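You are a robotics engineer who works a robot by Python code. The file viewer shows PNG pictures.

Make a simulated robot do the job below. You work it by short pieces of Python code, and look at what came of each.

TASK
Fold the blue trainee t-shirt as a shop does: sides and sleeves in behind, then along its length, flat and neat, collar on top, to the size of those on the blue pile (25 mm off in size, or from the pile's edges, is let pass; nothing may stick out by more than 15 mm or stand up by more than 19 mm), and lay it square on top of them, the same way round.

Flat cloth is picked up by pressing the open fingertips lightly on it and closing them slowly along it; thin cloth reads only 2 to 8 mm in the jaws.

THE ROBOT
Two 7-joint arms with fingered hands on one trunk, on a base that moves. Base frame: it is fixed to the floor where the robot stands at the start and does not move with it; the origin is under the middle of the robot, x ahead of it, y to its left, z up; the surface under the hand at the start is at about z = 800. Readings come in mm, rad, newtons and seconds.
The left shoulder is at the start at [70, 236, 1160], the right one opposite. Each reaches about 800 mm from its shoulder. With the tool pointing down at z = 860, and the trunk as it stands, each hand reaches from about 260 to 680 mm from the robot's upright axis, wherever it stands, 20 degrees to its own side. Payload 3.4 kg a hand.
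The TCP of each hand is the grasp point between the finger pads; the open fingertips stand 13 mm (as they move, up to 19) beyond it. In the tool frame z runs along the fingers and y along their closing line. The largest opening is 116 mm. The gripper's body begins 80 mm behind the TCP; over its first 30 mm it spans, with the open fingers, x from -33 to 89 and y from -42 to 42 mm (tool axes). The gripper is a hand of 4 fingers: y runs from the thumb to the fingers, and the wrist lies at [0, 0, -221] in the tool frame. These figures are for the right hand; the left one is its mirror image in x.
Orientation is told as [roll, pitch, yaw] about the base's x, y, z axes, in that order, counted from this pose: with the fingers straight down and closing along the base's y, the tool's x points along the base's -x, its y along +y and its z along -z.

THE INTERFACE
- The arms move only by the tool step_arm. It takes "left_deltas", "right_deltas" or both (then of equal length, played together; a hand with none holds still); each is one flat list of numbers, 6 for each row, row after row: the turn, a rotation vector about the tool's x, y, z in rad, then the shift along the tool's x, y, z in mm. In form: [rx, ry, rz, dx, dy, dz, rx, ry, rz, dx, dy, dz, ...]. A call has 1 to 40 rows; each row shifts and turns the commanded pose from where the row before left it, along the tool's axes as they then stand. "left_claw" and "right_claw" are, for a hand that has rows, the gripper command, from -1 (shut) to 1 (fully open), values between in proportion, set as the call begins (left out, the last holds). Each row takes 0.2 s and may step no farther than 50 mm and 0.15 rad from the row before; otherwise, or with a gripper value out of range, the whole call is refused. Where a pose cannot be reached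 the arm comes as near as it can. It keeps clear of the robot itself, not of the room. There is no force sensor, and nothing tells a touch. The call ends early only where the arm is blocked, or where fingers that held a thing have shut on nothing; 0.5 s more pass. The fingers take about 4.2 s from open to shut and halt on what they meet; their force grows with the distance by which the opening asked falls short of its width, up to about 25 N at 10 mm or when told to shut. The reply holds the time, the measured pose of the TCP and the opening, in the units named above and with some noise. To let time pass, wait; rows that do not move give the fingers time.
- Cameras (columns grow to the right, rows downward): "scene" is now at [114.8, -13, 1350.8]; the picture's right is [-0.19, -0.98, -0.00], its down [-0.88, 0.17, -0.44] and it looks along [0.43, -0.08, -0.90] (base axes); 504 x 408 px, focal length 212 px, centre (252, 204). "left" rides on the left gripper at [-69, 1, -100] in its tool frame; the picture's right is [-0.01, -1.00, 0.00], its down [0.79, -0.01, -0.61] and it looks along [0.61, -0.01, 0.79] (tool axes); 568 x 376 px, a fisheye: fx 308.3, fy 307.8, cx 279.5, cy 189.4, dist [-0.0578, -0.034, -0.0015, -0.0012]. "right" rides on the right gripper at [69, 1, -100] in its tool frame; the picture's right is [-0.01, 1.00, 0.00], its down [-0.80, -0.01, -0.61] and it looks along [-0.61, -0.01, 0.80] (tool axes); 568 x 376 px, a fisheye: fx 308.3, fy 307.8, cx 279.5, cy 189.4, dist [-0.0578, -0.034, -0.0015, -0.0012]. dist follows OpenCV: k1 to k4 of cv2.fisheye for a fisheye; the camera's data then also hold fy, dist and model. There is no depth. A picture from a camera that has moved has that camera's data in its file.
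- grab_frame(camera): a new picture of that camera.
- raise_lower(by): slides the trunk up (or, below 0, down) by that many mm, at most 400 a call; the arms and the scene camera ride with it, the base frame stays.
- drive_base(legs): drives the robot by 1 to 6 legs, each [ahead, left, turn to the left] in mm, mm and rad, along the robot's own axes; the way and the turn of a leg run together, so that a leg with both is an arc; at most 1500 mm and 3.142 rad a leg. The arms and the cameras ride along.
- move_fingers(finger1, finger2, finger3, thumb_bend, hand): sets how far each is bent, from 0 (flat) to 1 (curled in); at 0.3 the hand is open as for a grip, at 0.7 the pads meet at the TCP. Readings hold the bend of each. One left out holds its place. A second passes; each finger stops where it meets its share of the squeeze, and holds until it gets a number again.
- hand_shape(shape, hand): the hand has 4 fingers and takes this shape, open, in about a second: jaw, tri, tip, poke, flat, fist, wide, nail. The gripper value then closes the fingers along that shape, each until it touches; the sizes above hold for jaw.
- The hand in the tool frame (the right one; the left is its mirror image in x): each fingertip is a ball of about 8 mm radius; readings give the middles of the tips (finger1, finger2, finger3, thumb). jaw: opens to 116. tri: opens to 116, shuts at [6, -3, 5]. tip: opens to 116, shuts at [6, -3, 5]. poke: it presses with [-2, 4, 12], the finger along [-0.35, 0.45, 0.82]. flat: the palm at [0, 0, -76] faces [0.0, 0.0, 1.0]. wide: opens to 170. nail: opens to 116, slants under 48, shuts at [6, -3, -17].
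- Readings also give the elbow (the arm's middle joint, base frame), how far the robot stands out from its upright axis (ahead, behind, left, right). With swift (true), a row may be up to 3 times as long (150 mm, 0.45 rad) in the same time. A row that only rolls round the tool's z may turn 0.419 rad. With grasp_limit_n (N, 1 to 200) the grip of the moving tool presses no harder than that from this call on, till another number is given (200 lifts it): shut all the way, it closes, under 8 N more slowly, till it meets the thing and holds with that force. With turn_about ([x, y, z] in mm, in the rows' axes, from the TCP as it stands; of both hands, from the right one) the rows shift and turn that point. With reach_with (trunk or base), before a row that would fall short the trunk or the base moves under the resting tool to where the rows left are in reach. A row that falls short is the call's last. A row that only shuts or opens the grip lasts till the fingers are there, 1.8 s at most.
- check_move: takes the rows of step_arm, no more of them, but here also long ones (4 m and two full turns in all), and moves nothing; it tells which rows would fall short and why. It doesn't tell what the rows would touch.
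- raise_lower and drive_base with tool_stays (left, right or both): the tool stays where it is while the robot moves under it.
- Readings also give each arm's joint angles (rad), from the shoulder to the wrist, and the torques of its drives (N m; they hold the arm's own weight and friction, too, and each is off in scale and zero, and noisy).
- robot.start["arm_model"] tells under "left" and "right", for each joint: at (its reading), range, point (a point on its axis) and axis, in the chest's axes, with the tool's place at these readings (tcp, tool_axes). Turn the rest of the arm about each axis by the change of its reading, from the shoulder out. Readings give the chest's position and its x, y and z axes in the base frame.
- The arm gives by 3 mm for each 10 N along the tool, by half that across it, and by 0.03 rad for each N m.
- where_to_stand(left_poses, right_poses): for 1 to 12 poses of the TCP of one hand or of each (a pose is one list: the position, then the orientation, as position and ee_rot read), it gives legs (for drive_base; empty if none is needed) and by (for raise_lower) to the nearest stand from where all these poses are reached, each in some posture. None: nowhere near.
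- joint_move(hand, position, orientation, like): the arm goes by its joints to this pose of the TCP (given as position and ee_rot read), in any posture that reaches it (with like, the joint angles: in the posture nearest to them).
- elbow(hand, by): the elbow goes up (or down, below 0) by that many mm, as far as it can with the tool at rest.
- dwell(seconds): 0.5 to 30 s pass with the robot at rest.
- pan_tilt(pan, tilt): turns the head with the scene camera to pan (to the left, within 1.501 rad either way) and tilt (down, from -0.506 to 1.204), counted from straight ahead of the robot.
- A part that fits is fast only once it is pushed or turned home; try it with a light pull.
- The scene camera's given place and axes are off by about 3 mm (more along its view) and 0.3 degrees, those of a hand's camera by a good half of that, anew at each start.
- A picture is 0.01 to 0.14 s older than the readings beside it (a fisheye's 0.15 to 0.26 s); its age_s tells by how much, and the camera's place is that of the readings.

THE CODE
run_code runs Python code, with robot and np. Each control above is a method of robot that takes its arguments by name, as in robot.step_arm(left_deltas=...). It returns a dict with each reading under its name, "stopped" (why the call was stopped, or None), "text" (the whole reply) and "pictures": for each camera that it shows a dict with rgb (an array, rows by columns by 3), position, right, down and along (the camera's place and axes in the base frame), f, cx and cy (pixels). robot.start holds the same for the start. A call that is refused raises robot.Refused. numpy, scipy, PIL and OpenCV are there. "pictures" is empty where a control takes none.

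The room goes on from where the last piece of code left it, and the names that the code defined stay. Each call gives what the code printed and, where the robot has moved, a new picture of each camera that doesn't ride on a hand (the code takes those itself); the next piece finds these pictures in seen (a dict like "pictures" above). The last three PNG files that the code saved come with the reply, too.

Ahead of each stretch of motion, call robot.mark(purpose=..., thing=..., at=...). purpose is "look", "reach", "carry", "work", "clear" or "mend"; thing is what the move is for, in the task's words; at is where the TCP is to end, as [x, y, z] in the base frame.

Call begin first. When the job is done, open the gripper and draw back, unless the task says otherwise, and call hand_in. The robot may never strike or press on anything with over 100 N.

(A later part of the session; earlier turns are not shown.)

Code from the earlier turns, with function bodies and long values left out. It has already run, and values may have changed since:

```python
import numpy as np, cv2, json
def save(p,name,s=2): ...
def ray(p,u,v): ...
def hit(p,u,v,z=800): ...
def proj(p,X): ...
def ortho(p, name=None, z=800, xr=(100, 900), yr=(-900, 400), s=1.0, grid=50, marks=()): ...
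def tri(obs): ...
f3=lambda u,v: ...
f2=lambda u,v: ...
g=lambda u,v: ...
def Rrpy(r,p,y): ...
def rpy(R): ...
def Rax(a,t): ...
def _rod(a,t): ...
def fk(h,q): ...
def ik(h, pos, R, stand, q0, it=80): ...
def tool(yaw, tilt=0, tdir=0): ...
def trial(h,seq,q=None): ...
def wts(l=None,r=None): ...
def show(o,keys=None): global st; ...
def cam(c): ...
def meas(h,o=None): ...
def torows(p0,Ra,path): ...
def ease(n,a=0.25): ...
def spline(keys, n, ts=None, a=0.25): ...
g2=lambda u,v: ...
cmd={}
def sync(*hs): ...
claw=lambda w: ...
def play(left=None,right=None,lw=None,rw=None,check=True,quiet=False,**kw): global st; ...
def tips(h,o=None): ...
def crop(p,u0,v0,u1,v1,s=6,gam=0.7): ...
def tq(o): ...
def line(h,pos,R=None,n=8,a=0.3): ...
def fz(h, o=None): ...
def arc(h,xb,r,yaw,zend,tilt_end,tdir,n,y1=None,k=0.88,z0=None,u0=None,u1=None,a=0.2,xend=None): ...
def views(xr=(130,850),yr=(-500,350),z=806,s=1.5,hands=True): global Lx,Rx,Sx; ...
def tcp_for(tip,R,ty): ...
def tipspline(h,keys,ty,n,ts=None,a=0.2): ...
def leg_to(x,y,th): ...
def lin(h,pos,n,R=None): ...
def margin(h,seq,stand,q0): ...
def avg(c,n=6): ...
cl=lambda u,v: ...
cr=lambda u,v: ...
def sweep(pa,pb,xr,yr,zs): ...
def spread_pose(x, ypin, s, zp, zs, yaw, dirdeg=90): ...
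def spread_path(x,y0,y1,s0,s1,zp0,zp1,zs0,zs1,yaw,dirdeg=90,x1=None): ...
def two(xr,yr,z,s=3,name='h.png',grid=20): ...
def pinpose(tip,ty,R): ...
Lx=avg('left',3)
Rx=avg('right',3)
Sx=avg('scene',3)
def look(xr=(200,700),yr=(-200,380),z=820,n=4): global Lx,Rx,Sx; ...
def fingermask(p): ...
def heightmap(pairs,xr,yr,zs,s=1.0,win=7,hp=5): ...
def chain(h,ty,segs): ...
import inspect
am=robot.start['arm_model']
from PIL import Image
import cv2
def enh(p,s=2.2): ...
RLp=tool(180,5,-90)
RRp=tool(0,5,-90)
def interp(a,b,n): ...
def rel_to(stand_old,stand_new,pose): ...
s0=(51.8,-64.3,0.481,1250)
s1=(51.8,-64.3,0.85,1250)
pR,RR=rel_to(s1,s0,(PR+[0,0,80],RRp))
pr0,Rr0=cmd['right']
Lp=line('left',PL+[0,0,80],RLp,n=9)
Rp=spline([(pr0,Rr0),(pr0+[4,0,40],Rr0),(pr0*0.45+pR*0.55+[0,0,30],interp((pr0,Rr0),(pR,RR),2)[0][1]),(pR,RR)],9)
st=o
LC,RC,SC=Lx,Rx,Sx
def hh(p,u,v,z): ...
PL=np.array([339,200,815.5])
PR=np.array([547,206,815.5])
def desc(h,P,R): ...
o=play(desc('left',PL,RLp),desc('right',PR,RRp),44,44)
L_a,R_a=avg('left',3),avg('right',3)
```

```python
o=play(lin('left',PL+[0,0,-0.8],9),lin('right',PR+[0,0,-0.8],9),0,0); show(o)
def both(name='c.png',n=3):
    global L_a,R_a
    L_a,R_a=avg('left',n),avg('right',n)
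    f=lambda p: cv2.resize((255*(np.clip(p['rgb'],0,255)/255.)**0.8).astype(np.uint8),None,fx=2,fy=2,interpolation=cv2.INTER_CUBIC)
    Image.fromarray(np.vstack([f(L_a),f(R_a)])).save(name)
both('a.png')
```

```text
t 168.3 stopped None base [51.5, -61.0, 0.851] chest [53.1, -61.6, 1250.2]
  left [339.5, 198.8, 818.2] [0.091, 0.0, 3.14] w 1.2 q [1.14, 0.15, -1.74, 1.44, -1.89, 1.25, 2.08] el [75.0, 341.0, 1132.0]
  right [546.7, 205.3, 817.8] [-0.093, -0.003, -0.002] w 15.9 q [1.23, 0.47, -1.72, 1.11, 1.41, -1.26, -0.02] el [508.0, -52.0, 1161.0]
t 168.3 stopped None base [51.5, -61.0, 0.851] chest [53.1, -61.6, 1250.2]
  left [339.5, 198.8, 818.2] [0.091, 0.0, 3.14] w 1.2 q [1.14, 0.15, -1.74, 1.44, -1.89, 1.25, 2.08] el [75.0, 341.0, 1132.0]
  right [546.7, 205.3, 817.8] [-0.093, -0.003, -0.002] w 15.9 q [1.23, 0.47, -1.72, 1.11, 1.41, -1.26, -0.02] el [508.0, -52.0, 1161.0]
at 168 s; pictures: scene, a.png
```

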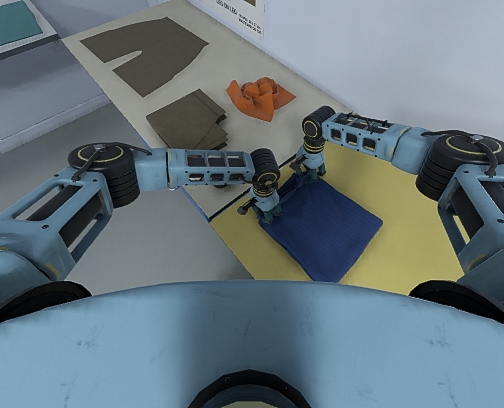

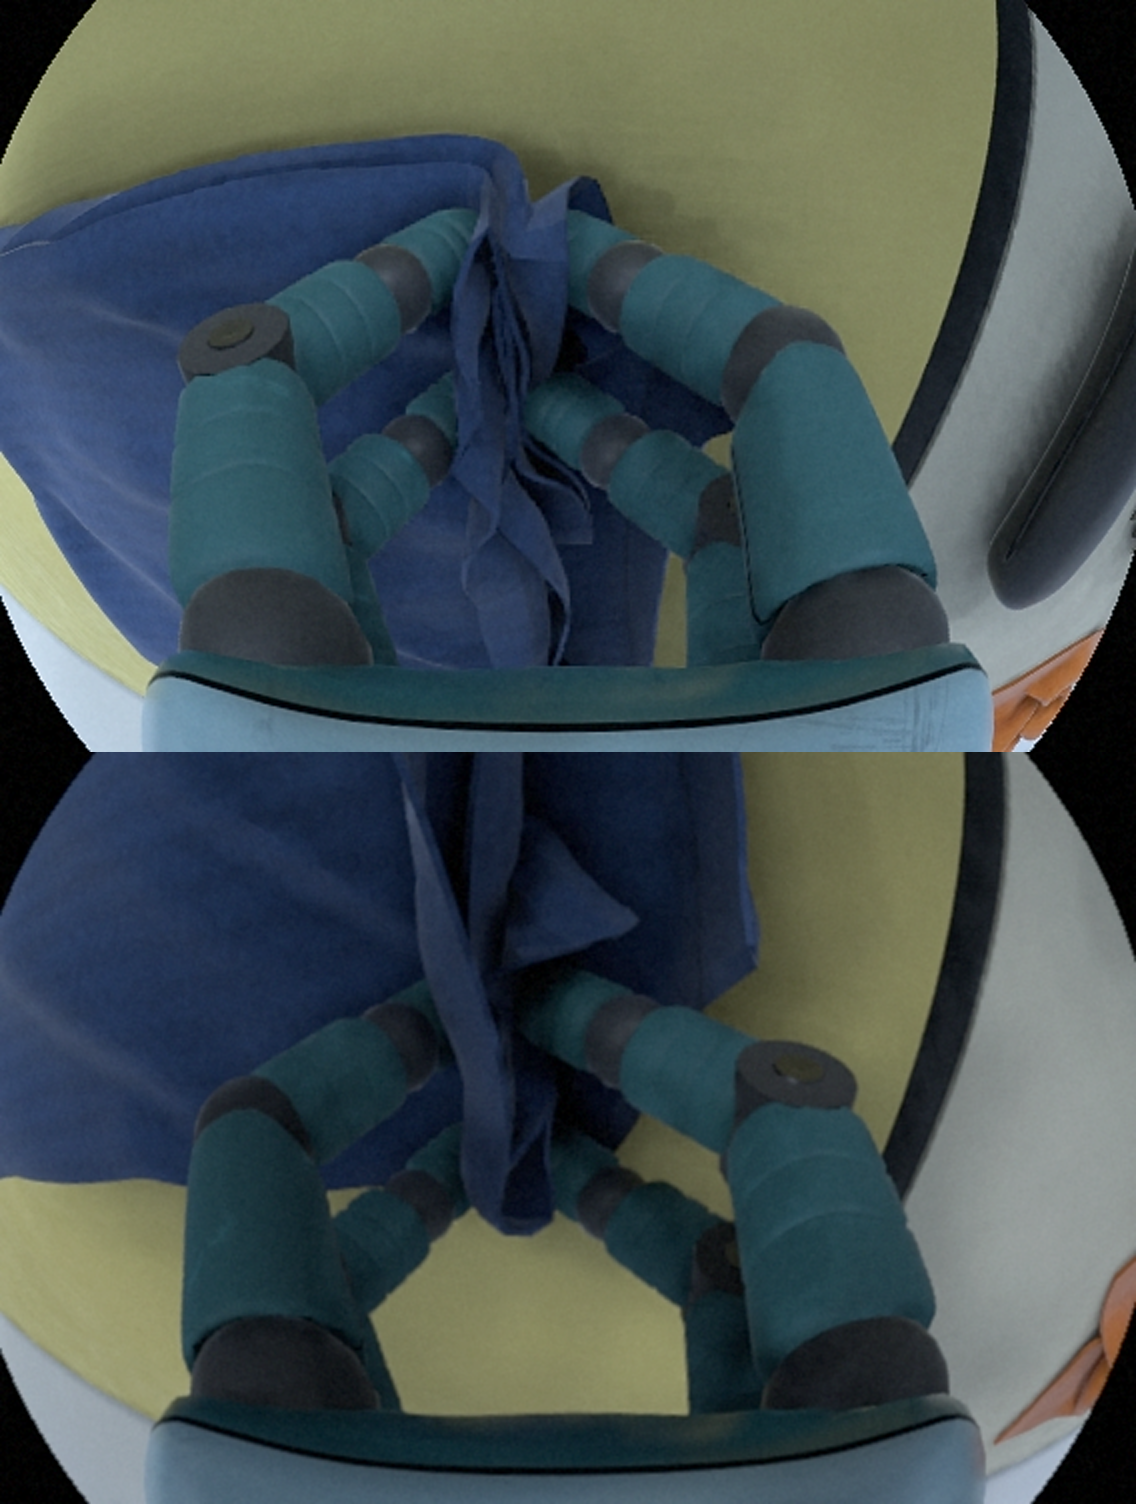

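```python
print(st['left_fingertips'],st['right_fingertips'],st['left_bend'],st['right_bend'])
L_a,R_a=avg('left',10),avg('right',10); S_a=avg('scene',10)
Image.fromarray(np.array(crop(L_a,190,70,390,340,4.5,0.6))).save('a.png')
Image.fromarray(np.array(crop(R_a,170,0,410,260,4.5,0.55))).save('b.png')
Image.fromarray(np.array(crop(S_a,235,140,345,250,10,0.6))).save('d.png')
```

```text
[[-18.6, 20.4, 3.9], [18.7, 19.9, 4.2], [19.4, 0.7, 2.1], [-17.7, 0.6, 3.7]] [[19.9, -2.2, 2.6], [-19.1, -3.1, 2.0], [-19.2, -21.6, 3.3], [18.1, -18.9, 3.0]] [0.62, 0.62, 0.74, 0.7] [0.75, 0.75, 0.62, 0.61]
Traceback (most recent call last):
  File "code67", line 3, in <module>
    Image.fromarray(np.array(crop(L_a,190,70,390,340,4.5,0.6))).save('a.png')
                             ~~~~^^^^^^^^^^^^^^^^^^^^^^^^^^^^
  File "code11", line 12, in crop
    im=np.array(Image.fromarray(p['rgb'][v0:v1,u0:u1]).resize(((u1-u0)*s,(v1-v0)*s),Image.BICUBIC)); return (255*(im/255.)**gam).astype(np.uint8)
                ~~~~~~~~~~~~~~~~~~~~~~~~~~~~~~~~~~~~~~~~~~~~~^^^^^^^^^^^^^^^^^^^^^^^^^^^^^^^^^^^^^
TypeError: 'float' object cannot be interpreted as an integer
at 168 s; pictures: none, as the robot has not moved
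```

```python
Image.fromarray(crop(L_a,190,70,390,340,5,0.6)).save('a.png')
Image.fromarray(crop(R_a,170,0,410,260,5,0.55)).save('b.png')
Image.fromarray(crop(S_a,235,140,345,250,10,0.6)).save('d.png')
print(np.round(tips('left'),1),np.round(tips('right'),1))
```

```text
[[320.9 178.2 816.2]
 [358.2 178.6 815.8]
 [358.9 197.9 816.2]
 [321.8 197.9 814.6]] [[526.8 202.9 815.4]
 [565.8 202.  816.2]
 [565.9 183.4 816.6]
 [528.6 186.2 816.5]]
at 168 s; pictures: a.png, b.png, d.png
```

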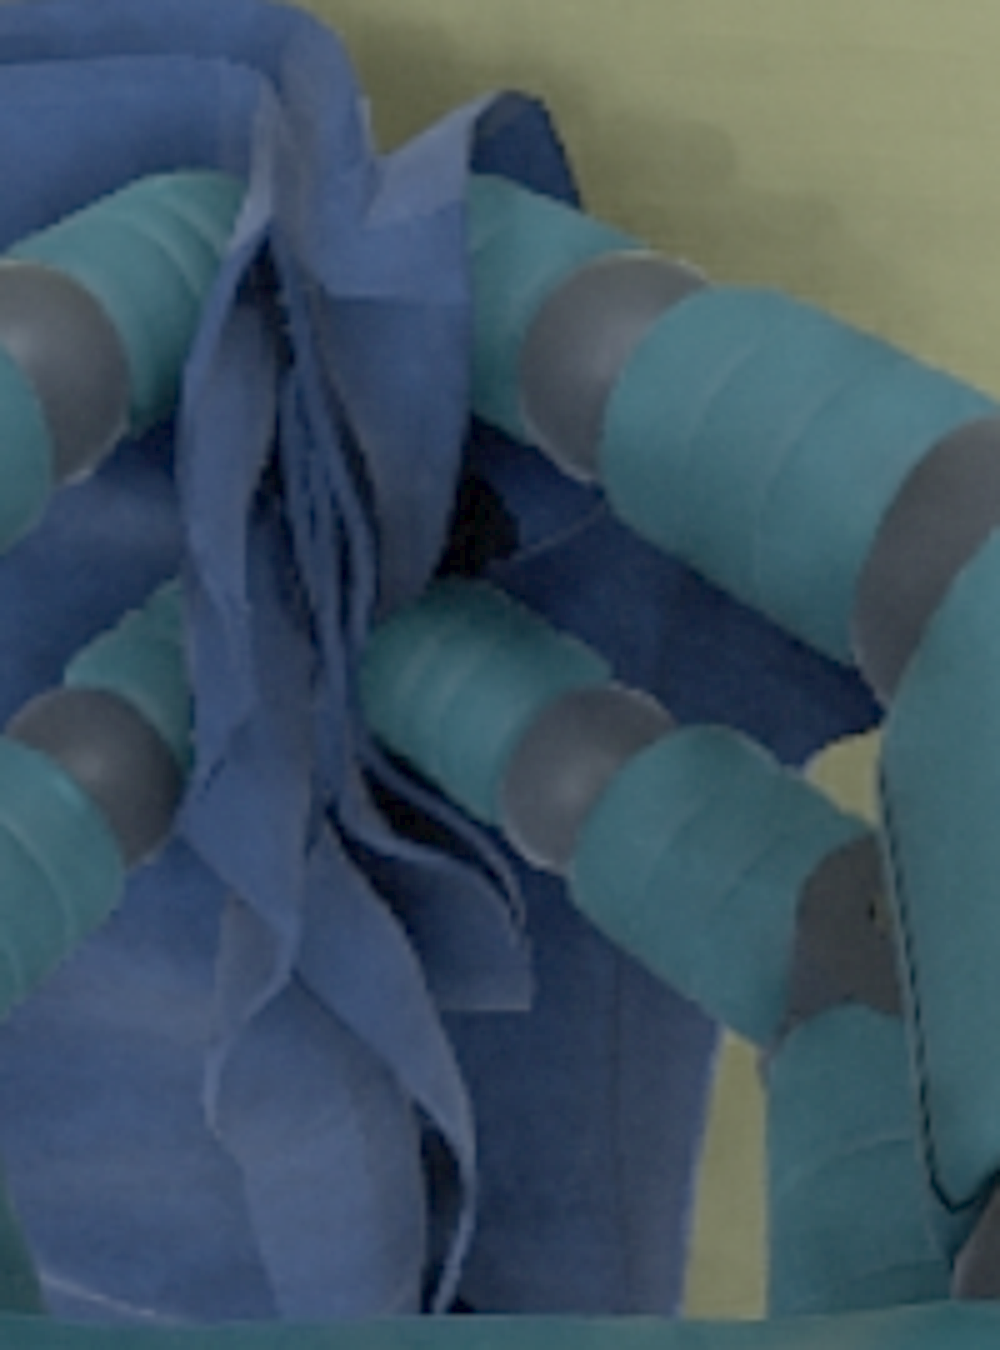

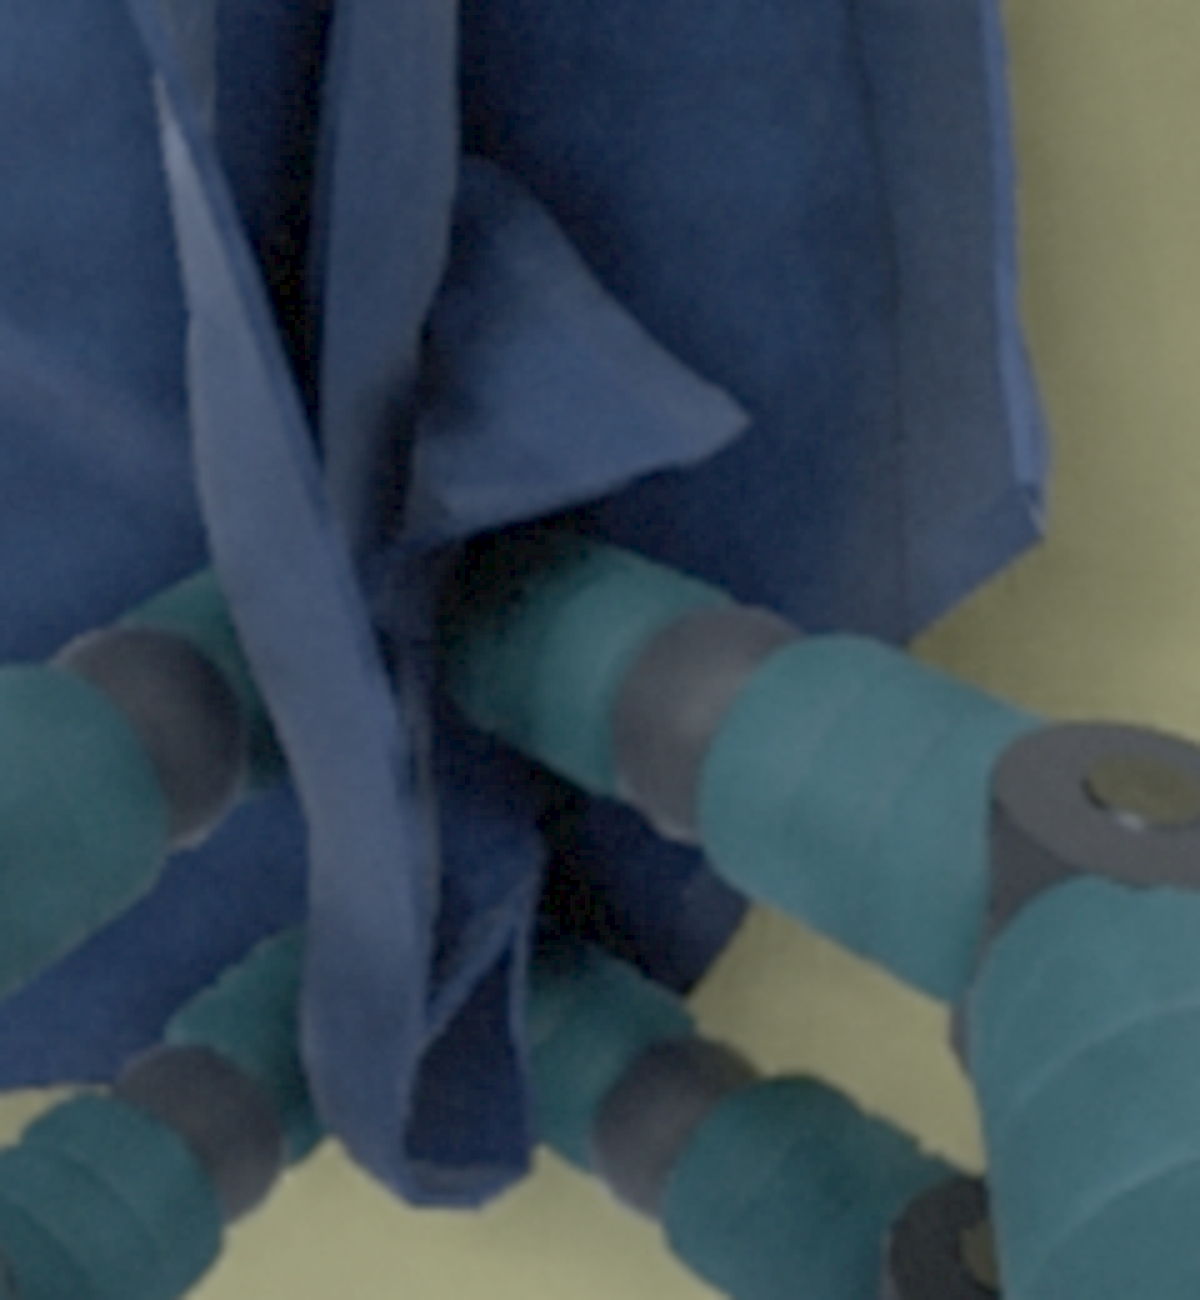

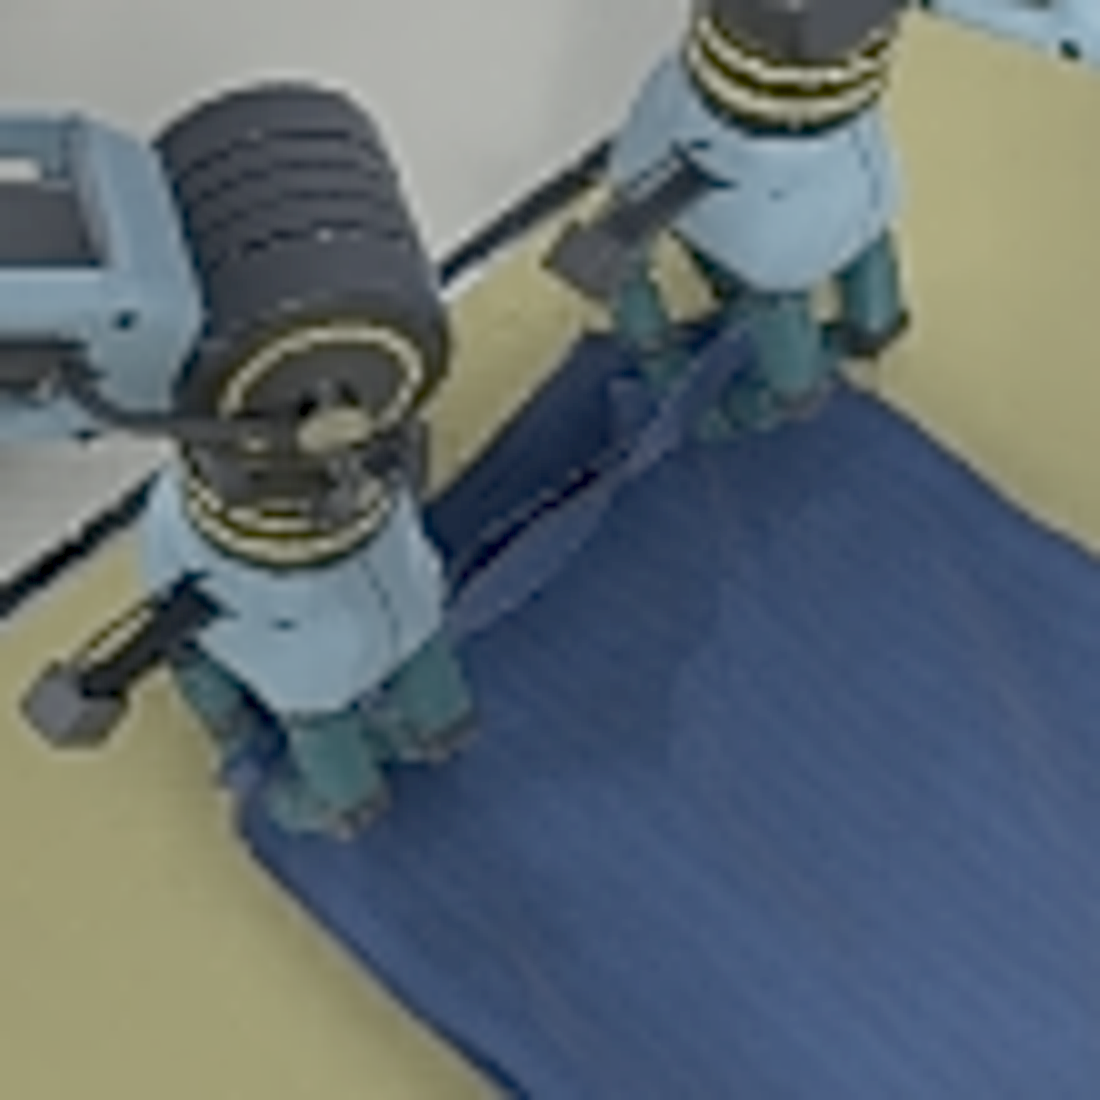

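```python
robot.mark(purpose='carry',thing='folded blue t-shirt',at=[339,185,885])
o=play(line('left',PL+[0,-12,70],RLp,n=6),line('right',PR+[0,-12,70],RRp,n=6)); show(o)
print(st['left_fingertips'],st['right_fingertips'])
both('a.png',6); S_a=avg('scene',6)
Image.fromarray(crop(S_a,235,130,395,290,7,0.6)).save('d.png')
```

```text
t 170.7 stopped None base [51.5, -61.0, 0.851] chest [55.3, -60.4, 1249.6]
  left [339.4, 187.2, 885.4] [0.086, -0.003, 3.14] w 1.4 q [1.25, 0.18, -1.67, 1.6, -1.83, 1.38, 2.17] el [77.0, 354.0, 1159.0]
  right [546.6, 193.4, 886.0] [-0.089, -0.002, -0.002] w 15.6 q [1.36, 0.61, -1.7, 1.36, 1.45, -1.38, 0.06] el [531.0, -81.0, 1195.0]
t 170.7 stopped None base [51.5, -61.0, 0.851] chest [55.3, -60.4, 1249.6]
  left [339.4, 187.2, 885.4] [0.086, -0.003, 3.14] w 1.4 q [1.25, 0.18, -1.67, 1.6, -1.83, 1.38, 2.17] el [77.0, 354.0, 1159.0]
  right [546.6, 193.4, 886.0] [-0.089, -0.002, -0.002] w 15.6 q [1.36, 0.61, -1.7, 1.36, 1.45, -1.38, 0.06] el [531.0, -81.0, 1195.0]
[[-18.6, 20.4, 3.9], [18.7, 19.9, 4.2], [19.4, 0.7, 2.1], [-18.1, 1.2, 4.4]] [[19.9, -2.2, 2.6], [-19.1, -3.1, 2.0], [-19.2, -21.6, 3.3], [18.1, -18.9, 3.0]]
at 183 s; pictures: scene, a.png, d.png
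```

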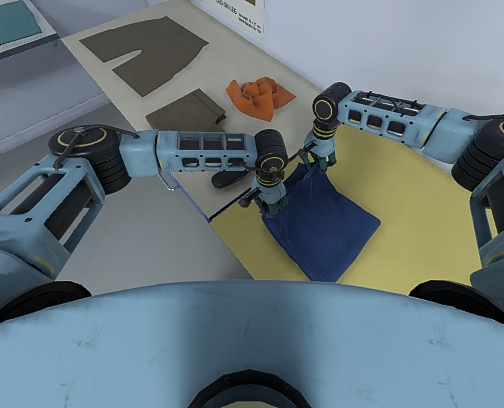

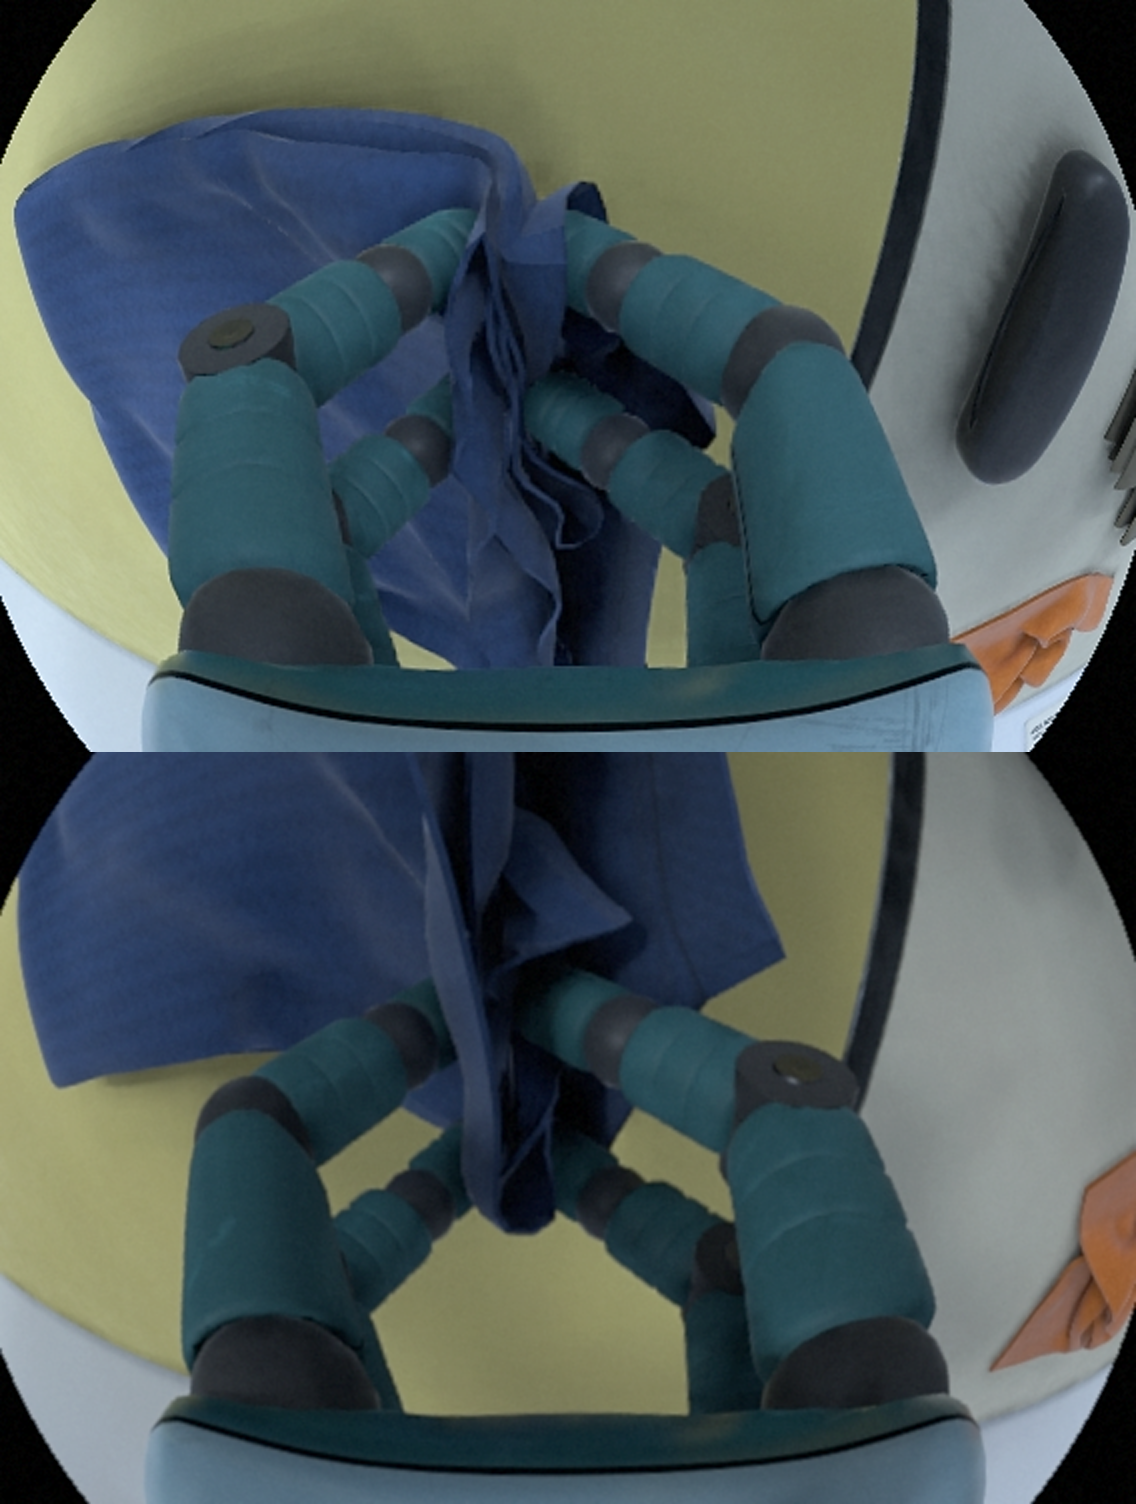

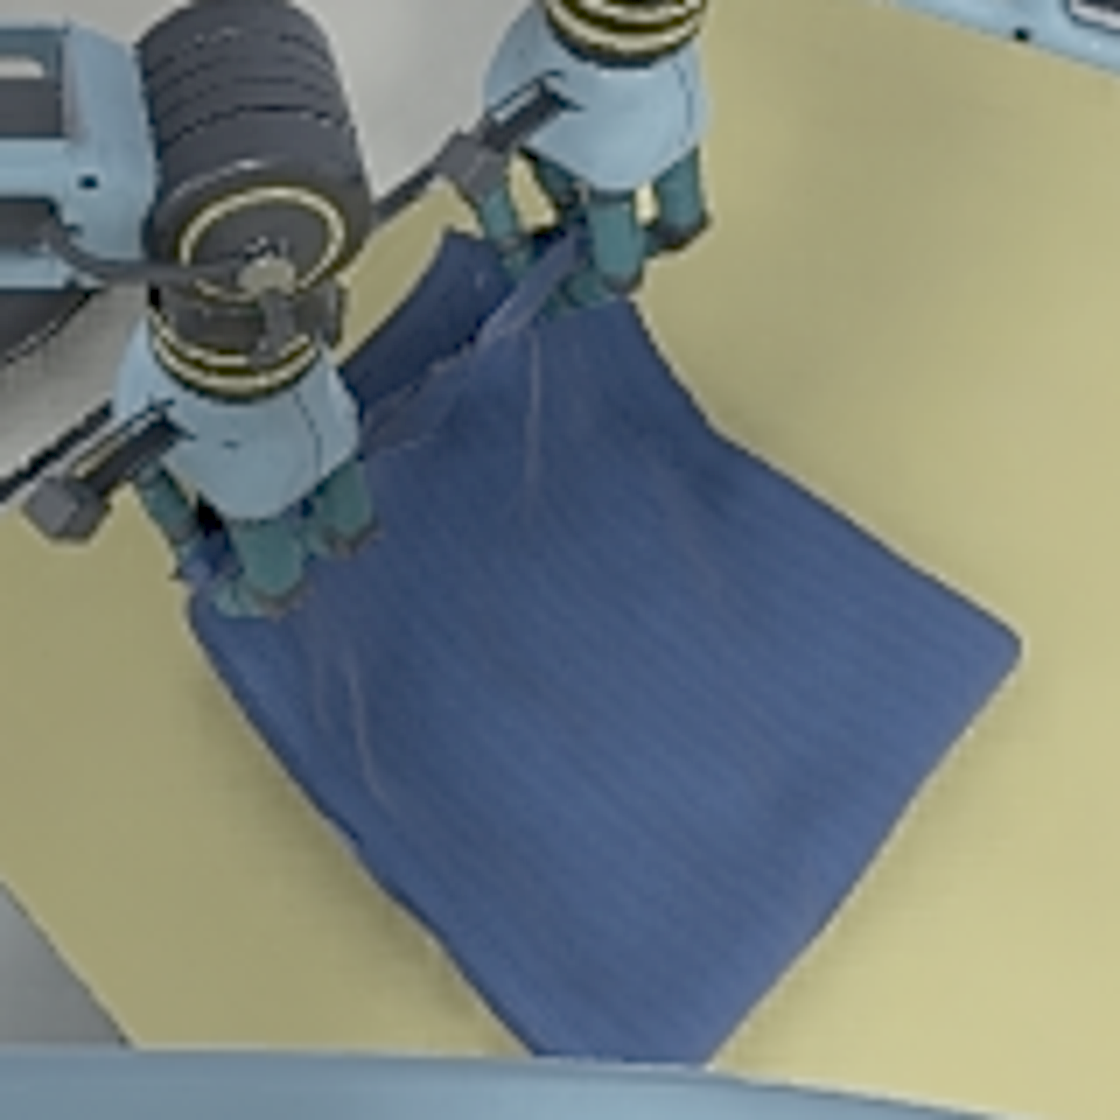

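```python
def Rz(a): 
    a=np.radians(a); return np.array([[np.cos(a),-np.sin(a),0],[np.sin(a),np.cos(a),0],[0,0,1]])
HW=103.6
def pair(c,n,beta,hw=None,dz=0):
    hw=HW if hw is None else hw
    c=np.array(c,float); l=Rz(n)@np.array([0,1.,0])
    RL=tool(n+88.3,abs(beta),n if beta>=0 else n+180); RR=tool(n-91.7,abs(beta),n if beta>=0 else n+180)
    return (c+hw*l+[0,0,dz],RL),(c-hw*l-[0,0,dz],RR)
a,b=pair((443,191,885.5),91.7,-5)
print(a[0],b[0],cmd['left'][0],cmd['right'][0],np.abs(a[1]-cmd['left'][1]).max(),np.abs(b[1]-cmd['right'][1]).max())
qL=np.array(st['left_joint angles']); qR=np.array(st['right_joint angles'])
def run_ik(seq,qs=None,verbose=True):
    qs=qs or [qL.copy(),qR.copy()]
    for (c,n,be,stand) in seq:
        P=pair(c,n,be); s=''
        for i,h in enumerate(['left','right']):
            q,e,el=ik(h,P[i][0],P[i][1],stand,qs[i]); qs[i]=q
            s+=' | %s e%.1f q%s el%s'%(h[0],e,np.round(q,2),np.round(el))
        if verbose: print(np.round(c),n,be,s)
    return qs
np.set_printoptions(linewidth=220,suppress=True)
s1=(51.5,-61,0.851,1250)
qs=run_ik([((443,170,960),91.7,0,s1),((443,150,1040),90,5,s1),((440,130,1120),85,12,s1),((435,130,1200),78,20,s1)])
F=np.array([599,-961.]); d=Rz(-9.5)[:2,0]
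for back in [700,780]:
    b=F-back*d; s2=(b[0],b[1],np.radians(-9.5),1250); print('stand',np.round(s2,2))
    c0=rel_to(s1,s2,(np.array([435,130,1200.]),np.eye(3)))[0]
    seq=[(c0,78-58.3,20,s2)]+[((*(F-k*d),z),-9.5,be,s2) for k,z,be in [(150,1200,35),(0,1170,45),(100,1070,55),(200,970,68),(300,885,82),(400,900,82)]]
    run_ik(seq,[q.copy() for q in qs])
```

```text
[339.44559849 187.92657711 885.5       ] [546.55440151 194.07342289 885.5       ] [339.  188.  885.5] [547.  194.  885.5] 0.0025855835377711217 0.0025855835377711217
[443 170 960] 91.7 0  | l e0.0 q[ 1.53  0.11 -1.74  1.71 -1.63  1.4   2.33] el[ 103.  352. 1235.] | r e0.0 q[ 1.49  0.81 -1.68  1.63  1.51 -1.41  0.11] el[ 550. -127. 1232.]
[ 443  150 1040] 90 5  | l e0.0 q[ 1.94 -0.   -1.83  1.74 -1.29  1.33  2.35] el[ 114.  319. 1343.] | r e0.0 q[ 1.7   0.98 -1.7   1.82  1.63 -1.45  0.14] el[ 552. -174. 1270.]
[ 440  130 1120] 85 12  | l e0.0 q[ 2.22 -0.07 -1.79  1.71 -1.1   1.41  2.25] el[ 103.  279. 1409.] | r e0.0 q[ 1.92  1.16 -1.7   1.98  1.74 -1.48  0.22] el[ 543. -227. 1295.]
[ 435  130 1200] 78 20  | l e0.0 q[ 2.42 -0.05 -1.73  1.67 -1.03  1.53  2.07] el[  75.  256. 1451.] | r e0.0 q[ 2.15  1.23 -1.69  2.04  1.83 -1.53  0.35] el[ 531. -255. 1312.]
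stand [ -91.4  -845.47   -0.17 1250.  ]
[  273. -1071.  1200.] 19.700000000000003 20  | l e0.0 q[ 2.42 -0.05 -1.73  1.67 -1.03  1.53  2.07] el[ 190. -698. 1451.] | r e0.0 q[ 2.15  1.23 -1.7   2.04  1.83 -1.53  0.35] el[   -4. -1355.  1312.]
[ 451. -936. 1200.] -9.5 35  | l e0.0 q[ 2.05  0.64 -1.72  1.83 -1.73  1.38  1.19] el[ 248. -525. 1357.] | r e0.0 q[ 2.04  0.62 -1.7   1.82  1.4  -1.4   1.26] el[  129. -1262.  1355.]
[ 599. -961. 1170.] -9.5 45  | l e0.0 q[ 1.83  0.41 -1.72  1.29 -1.97  1.11  0.98] el[ 281. -588. 1313.] | r e0.0 q[ 1.71  0.39 -1.54  1.27  1.04 -1.2   1.  ] el[  182. -1214.  1288.]
[ 500. -944. 1070.] -9.5 55  | l e0.0 q[ 1.86  0.59 -2.06  1.94 -2.51  1.11  1.7 ] el[ 269. -537. 1307.] | r e0.0 q[ 1.4   0.66 -1.55  1.92  0.47 -1.3   1.45] el[  142. -1274.  1212.]
[ 402. -928.  970.] -9.5 68  | l e22.3 q[ 1.89  0.15 -2.54  2.16 -2.83  1.47  2.58] el[ 283. -646. 1313.] | r e0.0 q[ 0.69  0.71 -1.41  2.14 -0.4  -1.39  1.55] el[   57. -1273.  1080.]
[ 303. -911.  885.] -9.5 82  | l e96.5 q[ 1.43 -0.19 -2.54  1.99 -2.83  1.98  2.89] el[ 261. -737. 1189.] | r e0.0 q[ 0.05  0.63 -1.28  1.92 -1.27 -1.25  1.8 ] el[  -64. -1233.  1014.]
[ 204. -895.  900.] -9.5 82  | l e169.4 q[ 1.28 -0.37 -2.54  2.17 -2.75  1.98  2.97] el[ 226. -779. 1157.] | r e0.0 q[-0.31  0.65 -1.22  2.06 -1.57 -1.29  1.79] el[ -146. -1226.  1025.]
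stand [-170.3  -832.26   -0.17 1250.  ]
[  194. -1058.  1200.] 19.700000000000003 20  | l e0.0 q[ 2.42 -0.05 -1.73  1.67 -1.03  1.53  2.07] el[ 111. -685. 1451.] | r e0.0 q[ 2.15  1.23 -1.7   2.04  1.83 -1.53  0.35] el[  -83. -1342.  1312.]
[ 451. -936. 1200.] -9.5 35  | l e0.0 q[ 1.95  0.49 -1.69  1.45 -1.75  1.33  0.97] el[ 189. -553. 1341.] | r e0.0 q[ 1.91  0.47 -1.64  1.44  1.36 -1.35  1.03] el[   82. -1216.  1336.]
[ 599. -961. 1170.] -9.5 45  | l e0.0 q[ 1.72  0.04 -1.64  0.5  -1.84  0.99  0.54] el[ 202. -678. 1291.] | r e0.0 q[ 1.68 -0.   -1.47  0.46  1.15 -1.02  0.57] el[  132. -1097.  1284.]
[ 500. -944. 1070.] -9.5 55  | l e0.0 q[ 1.78  0.47 -2.01  1.56 -2.42  0.93  1.52] el[ 203. -557. 1292.] | r e0.0 q[ 1.39  0.51 -1.5   1.55  0.52 -1.12  1.29] el[   86. -1229.  1207.]
[ 402. -928.  970.] -9.5 68  | l e19.2 q[ 1.86  0.19 -2.54  1.89 -2.83  1.22  2.48] el[ 206. -623. 1307.] | r e0.0 q[ 0.88  0.64 -1.45  1.88 -0.24 -1.22  1.58] el[   19. -1249.  1104.]
[ 303. -911.  885.] -9.5 82  | l e86.2 q[ 1.51 -0.11 -2.54  1.84 -2.83  1.77  2.82] el[ 194. -704. 1210.] | r e0.0 q[ 0.31  0.58 -1.33  1.78 -1.07 -1.2   1.83] el[  -82. -1220.  1021.]
[ 204. -895.  900.] -9.5 82  | l e109.4 q[ 1.45 -0.23 -2.54  2.08 -2.83  1.98  2.91] el[ 179. -734. 1195.] | r e0.0 q[-0.08  0.63 -1.2   2.01 -1.34 -1.23  1.75] el[ -171. -1218.  1014.]
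at 183 s; pictures: none, as the robot has not moved
```

```python
import itertools,time
rg=np.array(am['left']['range'])
def evalstand(back,lat,dh,cz,bend,qs0):
    l=Rz(-9.5)[:2,1]; b=F-back*d+lat*l; s2=(b[0],b[1],np.radians(-9.5+dh),cz)
    seq=[((*(F-k*d),z),-9.5,be) for k,z,be in [(150,1200,30),(0,1170,40),(60,1110,40+(bend-40)*.2),(120,1050,40+(bend-40)*.4),(180,990,40+(bend-40)*.6),(240,935,40+(bend-40)*.8),(305,885,bend),(385,900,bend)]]
    qs=[q.copy() for q in qs0]; m=[9,9]; E=0
    for c,n,be in seq:
        P=pair(c,n,be)
        for i,h in enumerate(['left','right']):
            q,e,el=ik(h,P[i][0],P[i][1],s2,qs[i],it=25); qs[i]=q
            mm=np.minimum(q-rg[:,0],rg[:,1]-q); m[i]=min(m[i],mm.min()); E=max(E,e)
        if E>8: break
    return m,E,qs
q0s=[np.array([2.05,0.64,-1.72,1.83,-1.73,1.38,1.19]),np.array([2.04,0.62,-1.7,1.82,1.4,-1.4,1.26])]
t0=time.time(); res=[]
for bend in [60,75]:
  for back,lat,dh,cz in itertools.product([700,770],[0,-120,-220],[0,20,35],[1000,1120,1250]):
    m,E,qq=evalstand(back,lat,dh,cz,bend,q0s)
    if E<2: res.append((bend,min(m),back,lat,dh,cz,np.round(m,2),np.round(qq[0],2)))
    if time.time()-t0>100: break
res.sort(key=lambda r:(-r[0],-r[1]))
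for b_ in [75,60]:
    for r in [r for r in res if r[0]==b_][:10]: print(r)
print(time.time()-t0)
```

```text
2.2997987270355225
at 183 s; pictures: none, as the robot has not moved
```

```python
def evalstand(back,lat,dh,cz,bend,qs0,verbose=False):
    l=Rz(-9.5)[:2,1]; b=F-back*d+lat*l; s2=(b[0],b[1],np.radians(-9.5+dh),cz)
    seq=[((*(F-k*d),z),-9.5,be) for k,z,be in [(150,1200,30),(0,1170,40),(60,1110,40+(bend-40)*.2),(120,1050,40+(bend-40)*.4),(180,990,40+(bend-40)*.6),(240,935,40+(bend-40)*.8),(305,885,bend),(385,900,bend)]]
    qs=[q.copy() for q in qs0]; m=[9,9]; E=0
    for c,n,be in seq:
        P=pair(c,n,be); s=''
        for i,h in enumerate(['left','right']):
            q,e,el=ik(h,P[i][0],P[i][1],s2,qs[i],it=60); qs[i]=q
            mm=np.minimum(q-rg[:,0],rg[:,1]-q); m[i]=min(m[i],mm.min()); E=max(E,e)
            s+=' | %s e%.1f q%s el%s'%(h[0],e,np.round(q,2),np.round(el))
        if verbose: print(np.round(c),be,s)
    return m,E,qs
evalstand(700,0,0,1120,60,q0s,True); print()
evalstand(700,-120,20,1120,60,q0s,True); print()
evalstand(700,-200,0,1120,75,q0s,True); print()
for h in ['left','right']:
    print(h,np.round(am[h]['at'],2)); print(np.round(am[h]['point'])); print(np.round(am[h]['axis'],2))
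```

```text
[ 451. -936. 1200.] 30  | l e0.0 q[ 2.35  0.46 -1.77  1.42 -1.33  1.52  0.89] el[ 217. -563. 1296.] | r e0.0 q[ 2.33  0.44 -1.76  1.4   1.8  -1.53  0.97] el[  111. -1215.  1296.]
[ 599. -961. 1170.] 40  | l e0.0 q[ 2.03  0.21 -1.66  0.84 -1.66  1.32  0.63] el[ 264. -641. 1239.] | r e0.0 q[ 2.01  0.18 -1.62  0.82  1.45 -1.33  0.69] el[  179. -1156.  1237.]
[ 540. -951. 1110.] 44.0  | l e0.0 q[ 2.    0.51 -1.68  1.51 -1.86  1.28  1.03] el[ 262. -559. 1222.] | r e0.0 q[ 1.94  0.49 -1.61  1.5   1.24 -1.32  1.08] el[  155. -1235.  1213.]
[ 481. -941. 1050.] 48.0  | l e0.0 q[ 1.97  0.67 -1.77  1.93 -2.08  1.28  1.34] el[ 254. -518. 1205.] | r e0.0 q[ 1.86  0.65 -1.64  1.92  1.01 -1.35  1.37] el[  137. -1272.  1185.]
[ 421. -931.  990.] 52.0  | l e0.0 q[ 1.96  0.72 -1.93  2.24 -2.33  1.32  1.66] el[ 250. -504. 1196.] | r e0.0 q[ 1.74  0.73 -1.72  2.23  0.74 -1.44  1.63] el[  128. -1290.  1155.]
[ 362. -921.  935.] 56.0  | l e0.0 q[ 1.99  0.62 -2.18  2.45 -2.59  1.43  2.03] el[ 258. -526. 1202.] | r e0.0 q[ 1.61  0.73 -1.85  2.44  0.43 -1.59  1.84] el[  131. -1290.  1121.]
[ 298. -911.  885.] 60  | l e31.9 q[ 1.99  0.25 -2.44  2.48 -2.71  1.65  2.53] el[ 275. -621. 1212.] | r e24.2 q[ 0.15  0.61 -1.04  2.48 -0.52 -1.6   1.09] el[  -35. -1237.   887.]
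[ 219. -897.  900.] 60  | l e102.3 q[ 2.01  0.02 -2.33  2.48 -2.47  1.9   2.8 ] el[ 267. -684. 1219.] | r e107.7 q[-0.46  0.51 -1.02  2.48 -1.01 -1.41  0.88] el[ -176. -1189.   889.]

[ 451. -936. 1200.] 30  | l e0.0 q[ 2.2   0.22 -1.68  1.05 -1.3   1.45  0.48] el[ 128. -652. 1280.] | r e0.0 q[ 2.46  0.55 -1.88  1.54  1.81 -1.63  1.26] el[  182. -1276.  1308.]
[ 599. -961. 1170.] 40  | l e23.3 q[ 1.95 -0.22 -1.56  0.26 -1.52  1.15  0.14] el[ 170. -764. 1217.] | r e0.0 q[ 2.12  0.48 -1.75  1.17  1.39 -1.46  1.03] el[  237. -1247.  1249.]
[ 540. -951. 1110.] 44.0  | l e0.0 q[ 1.9   0.21 -1.6   1.1  -1.73  1.1   0.6 ] el[ 165. -647. 1207.] | r e0.0 q[ 2.09  0.67 -1.77  1.68  1.24 -1.47  1.37] el[  229. -1295.  1231.]
[ 481. -941. 1050.] 48.0  | l e0.0 q[ 1.86  0.48 -1.69  1.64 -1.98  1.02  0.96] el[ 139. -579. 1191.] | r e0.0 q[ 2.05  0.74 -1.84  2.03  1.08 -1.51  1.68] el[  227. -1311.  1217.]
[ 421. -931.  990.] 52.0  | l e0.0 q[ 1.84  0.64 -1.84  2.01 -2.3   0.99  1.3 ] el[ 114. -541. 1176.] | r e0.0 q[ 2.01  0.68 -1.96  2.28  0.91 -1.6   2.  ] el[  237. -1298.  1209.]
[ 362. -921.  935.] 56.0  | l e0.0 q[ 1.75  0.76 -1.97  2.27 -2.69  1.06  1.56] el[  95. -516. 1147.] | r e0.0 q[ 1.98  0.47 -2.13  2.41  0.81 -1.72  2.38] el[  256. -1242.  1208.]
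[ 298. -911.  885.] 60  | l e50.3 q[ 2.1   0.44 -2.54  2.46 -2.83  1.17  2.29] el[ 124. -580. 1229.] | r e0.0 q[ 1.88  0.1  -2.25  2.43  0.84 -1.88  2.78] el[  264. -1143.  1188.]
[ 219. -897.  900.] 60  | l e155.1 q[ 2.14  0.71 -2.54  2.48 -2.83  1.35  2.2 ] el[  77. -523. 1219.] | r e17.6 q[ 1.88 -0.18 -2.09  2.47  1.16 -1.98  2.97] el[  240. -1068.  1188.]

[ 451. -936. 1200.] 30  | l e0.0 q[ 2.36  0.93 -1.79  1.49 -1.41  1.58  0.51] el[ 150. -647. 1248.] | r e0.0 q[ 2.23 -0.32 -1.63  0.6   1.73 -1.62  0.95] el[  120. -1212.  1272.]
[ 599. -961. 1170.] 40  | l e0.0 q[ 2.01  0.63 -1.62  0.95 -1.62  1.29  0.3 ] el[ 218. -724. 1221.] | r e89.1 q[ 1.97 -0.37 -1.56  0.14  1.37 -1.24  0.69] el[  147. -1204.  1217.]
[ 540. -951. 1110.] 47.0  | l e0.0 q[ 1.91  1.03 -1.58  1.63 -1.86  1.17  0.63] el[ 173. -634. 1175.] | r e149.8 q[ 1.92 -0.37 -1.56  0.06  1.33 -1.27  0.58] el[  152. -1204.  1206.]
[ 481. -941. 1050.] 54.0  | l e0.0 q[ 1.76  1.32 -1.59  2.08 -2.15  1.04  0.89] el[ 118. -586. 1138.] | r e194.1 q[ 1.86 -0.37 -1.55  0.06  1.41 -1.2   0.22] el[  157. -1205.  1191.]
[ 421. -931.  990.] 61.0  | l e0.0 q[ 1.44  1.57 -1.53  2.39 -2.6   0.9   1.18] el[  57. -560. 1117.] | r e281.0 q[ 1.87 -0.37 -1.51  0.06  1.71 -1.26 -0.48] el[  156. -1205.  1194.]
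[ 362. -921.  935.] 68.0  | l e54.7 q[ 2.25  2.   -2.54  2.48 -2.83  0.79  1.14] el[ -35. -563. 1039.] | r e477.8 q[ 1.95 -0.37 -1.46  0.06  2.05 -1.72 -1.58] el[  148. -1204.  1215.]
[ 298. -911.  885.] 75  | l e106.0 q[ 2.22  2.54 -2.54  2.48 -2.83  0.41  0.32] el[-143. -633.  970.] | r e657.2 q[ 1.79 -0.37 -1.03  0.06  2.38 -1.98 -2.9 ] el[  159. -1209.  1188.]
[ 219. -897.  900.] 75  | l e96.6 q[ 1.8   2.54 -2.54  2.48 -2.83  0.09  0.21] el[-191. -625. 1048.] | r e202.6 q[ 1.99 -0.37 -2.15  2.    1.04 -1.97 -2.97] el[  153. -1209.  1207.]

left [ 1.85  0.33 -1.63  1.24 -1.33  1.69 -0.66]
[[ 67. 170.   0.]
 [ 67. 237.   0.]
 [141. 264.  22.]
 [324. 300.  74.]
 [405. 241.  93.]
 [530.  80. 118.]
 [531.  80.  63.]]
[[ 0.   -1.    0.  ]
 [-0.28  0.    0.96]
 [-0.91 -0.33 -0.27]
 [ 0.26  0.06 -0.96]
 [-0.61  0.78 -0.12]
 [ 0.79  0.61  0.  ]
 [-0.    0.    1.  ]]
right [-0.33  2.18  0.62  1.87  2.18 -1.59 -0.98]
[[  67. -168.    0.]
 [  67. -235.    0.]
 [  82. -302.   45.]
 [ 143. -450.  154.]
 [ 236. -415.  173.]
 [ 407. -300.  178.]
 [ 407. -300.  123.]]
[[ 0.   -1.    0.  ]
 [-0.95  0.    0.32]
 [ 0.18 -0.82  0.54]
 [-0.34  0.46  0.82]
 [ 0.83  0.56  0.03]
 [ 0.56 -0.83  0.  ]
 [ 0.01 -0.   -1.  ]]
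at 183 s; pictures: none, as the robot has not moved
```

```python
def evalstand(back,lat,dh,cz,b0,bend,qs0,verbose=False):
    l=Rz(-9.5)[:2,1]; b=F-back*d+lat*l; s2=(b[0],b[1],np.radians(-9.5+dh),cz)
    seq=[((*(F-k*d),z),-9.5,be) for k,z,be in [(150,1200,b0-10),(0,1170,b0),(60,1110,b0+(bend-b0)*.2),(120,1050,b0+(bend-b0)*.4),(180,990,b0+(bend-b0)*.6),(240,935,b0+(bend-b0)*.8),(305,878,bend),(355,905,bend-8)]]
    qs=[q.copy() for q in qs0]; m=[9,9]; E=0
    for c,n,be in seq:
        P=pair(c,n,be); s=''
        for i,h in enumerate(['left','right']):
            q,e,el=ik(h,P[i][0],P[i][1],s2,qs[i],it=40); qs[i]=q
            mm=np.minimum(q-rg[:,0],rg[:,1]-q); m[i]=min(m[i],mm.min()); E=max(E,e)
            s+=' | %s e%.1f q%s el%s'%(h[0],e,np.round(q,2),np.round(el))
        if verbose: print(np.round(c),be,s)
        elif E>3: break
    return m,E,qs
t0=time.time(); res=[]
for bend in [45,55,65]:
  for back,lat,dh,cz in itertools.product([730,760,790],[0,-60,-120,-200],[0,12,25],[1060,1130,1200,1270]):
    m,E,qq=evalstand(back,lat,dh,cz,58,bend,q0s)
    if E<2: res.append((bend,round(min(m),2),back,lat,dh,cz,np.round(m,2),np.round(qq[0],2)))
res.sort(key=lambda r:(-r[0],-r[1]))
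for b_ in [65,55,45]:
    for r in [r for r in res if r[0]==b_][:8]: print(r)
print(time.time()-t0)
X=tri([(R_a,785/2,(957-752)/2),(S_a,235+450/7,130+235/7)]) if True else None
print(X)
```

```text
(55, np.float64(0.06), 790, 0, 0, 1130, array([0.06, 0.08]), array([ 1.85,  0.66, -2.12,  2.45, -2.53,  1.42,  1.96]))
(55, np.float64(0.03), 760, -200, 12, 1130, array([0.03, 0.26]), array([ 0.31,  1.3 , -0.6 ,  2.48, -2.59,  1.08,  0.94]))
(55, np.float64(0.03), 790, 0, 0, 1200, array([0.03, 0.19]), array([ 1.75,  0.53, -2.3 ,  2.34, -2.72,  1.37,  2.13]))
(45, np.float64(0.15), 790, 0, 0, 1200, array([0.15, 0.23]), array([ 1.64,  0.67, -2.08,  2.3 , -2.52,  1.32,  1.85]))
(45, np.float64(0.13), 790, 0, 0, 1130, array([0.13, 0.15]), array([ 1.76,  0.74, -1.93,  2.38, -2.3 ,  1.39,  1.74]))
(45, np.float64(0.12), 760, 0, 0, 1200, array([0.12, 0.14]), array([ 1.65,  0.66, -2.13,  2.39, -2.55,  1.38,  1.93]))
(45, np.float64(0.11), 760, -200, 12, 1130, array([0.11, 0.26]), array([ 1.38,  1.34, -1.57,  2.4 , -2.27,  1.09,  0.99]))
(45, np.float64(0.1), 760, -200, 12, 1200, array([0.1 , 0.39]), array([ 0.79,  1.27, -1.2 ,  2.32, -2.53,  1.04,  0.98]))
(45, np.float64(0.09), 760, -60, 12, 1200, array([0.09, 0.11]), array([ 1.61,  0.69, -2.06,  2.3 , -2.56,  1.22,  1.67]))
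(45, np.float64(0.08), 760, -120, 12, 1130, array([0.08, 0.2 ]), array([ 1.62,  1.03, -1.82,  2.43, -2.34,  1.22,  1.33]))
(45, np.float64(0.07), 760, 0, 12, 1270, array([0.07, 0.13]), array([ 1.56,  0.31, -2.22,  2.08, -2.64,  1.19,  1.96]))
27.886619091033936
(array([515.4, 233.3, 882.5]), array([2.5, 2.5]))
at 183 s; pictures: none, as the robot has not moved
```

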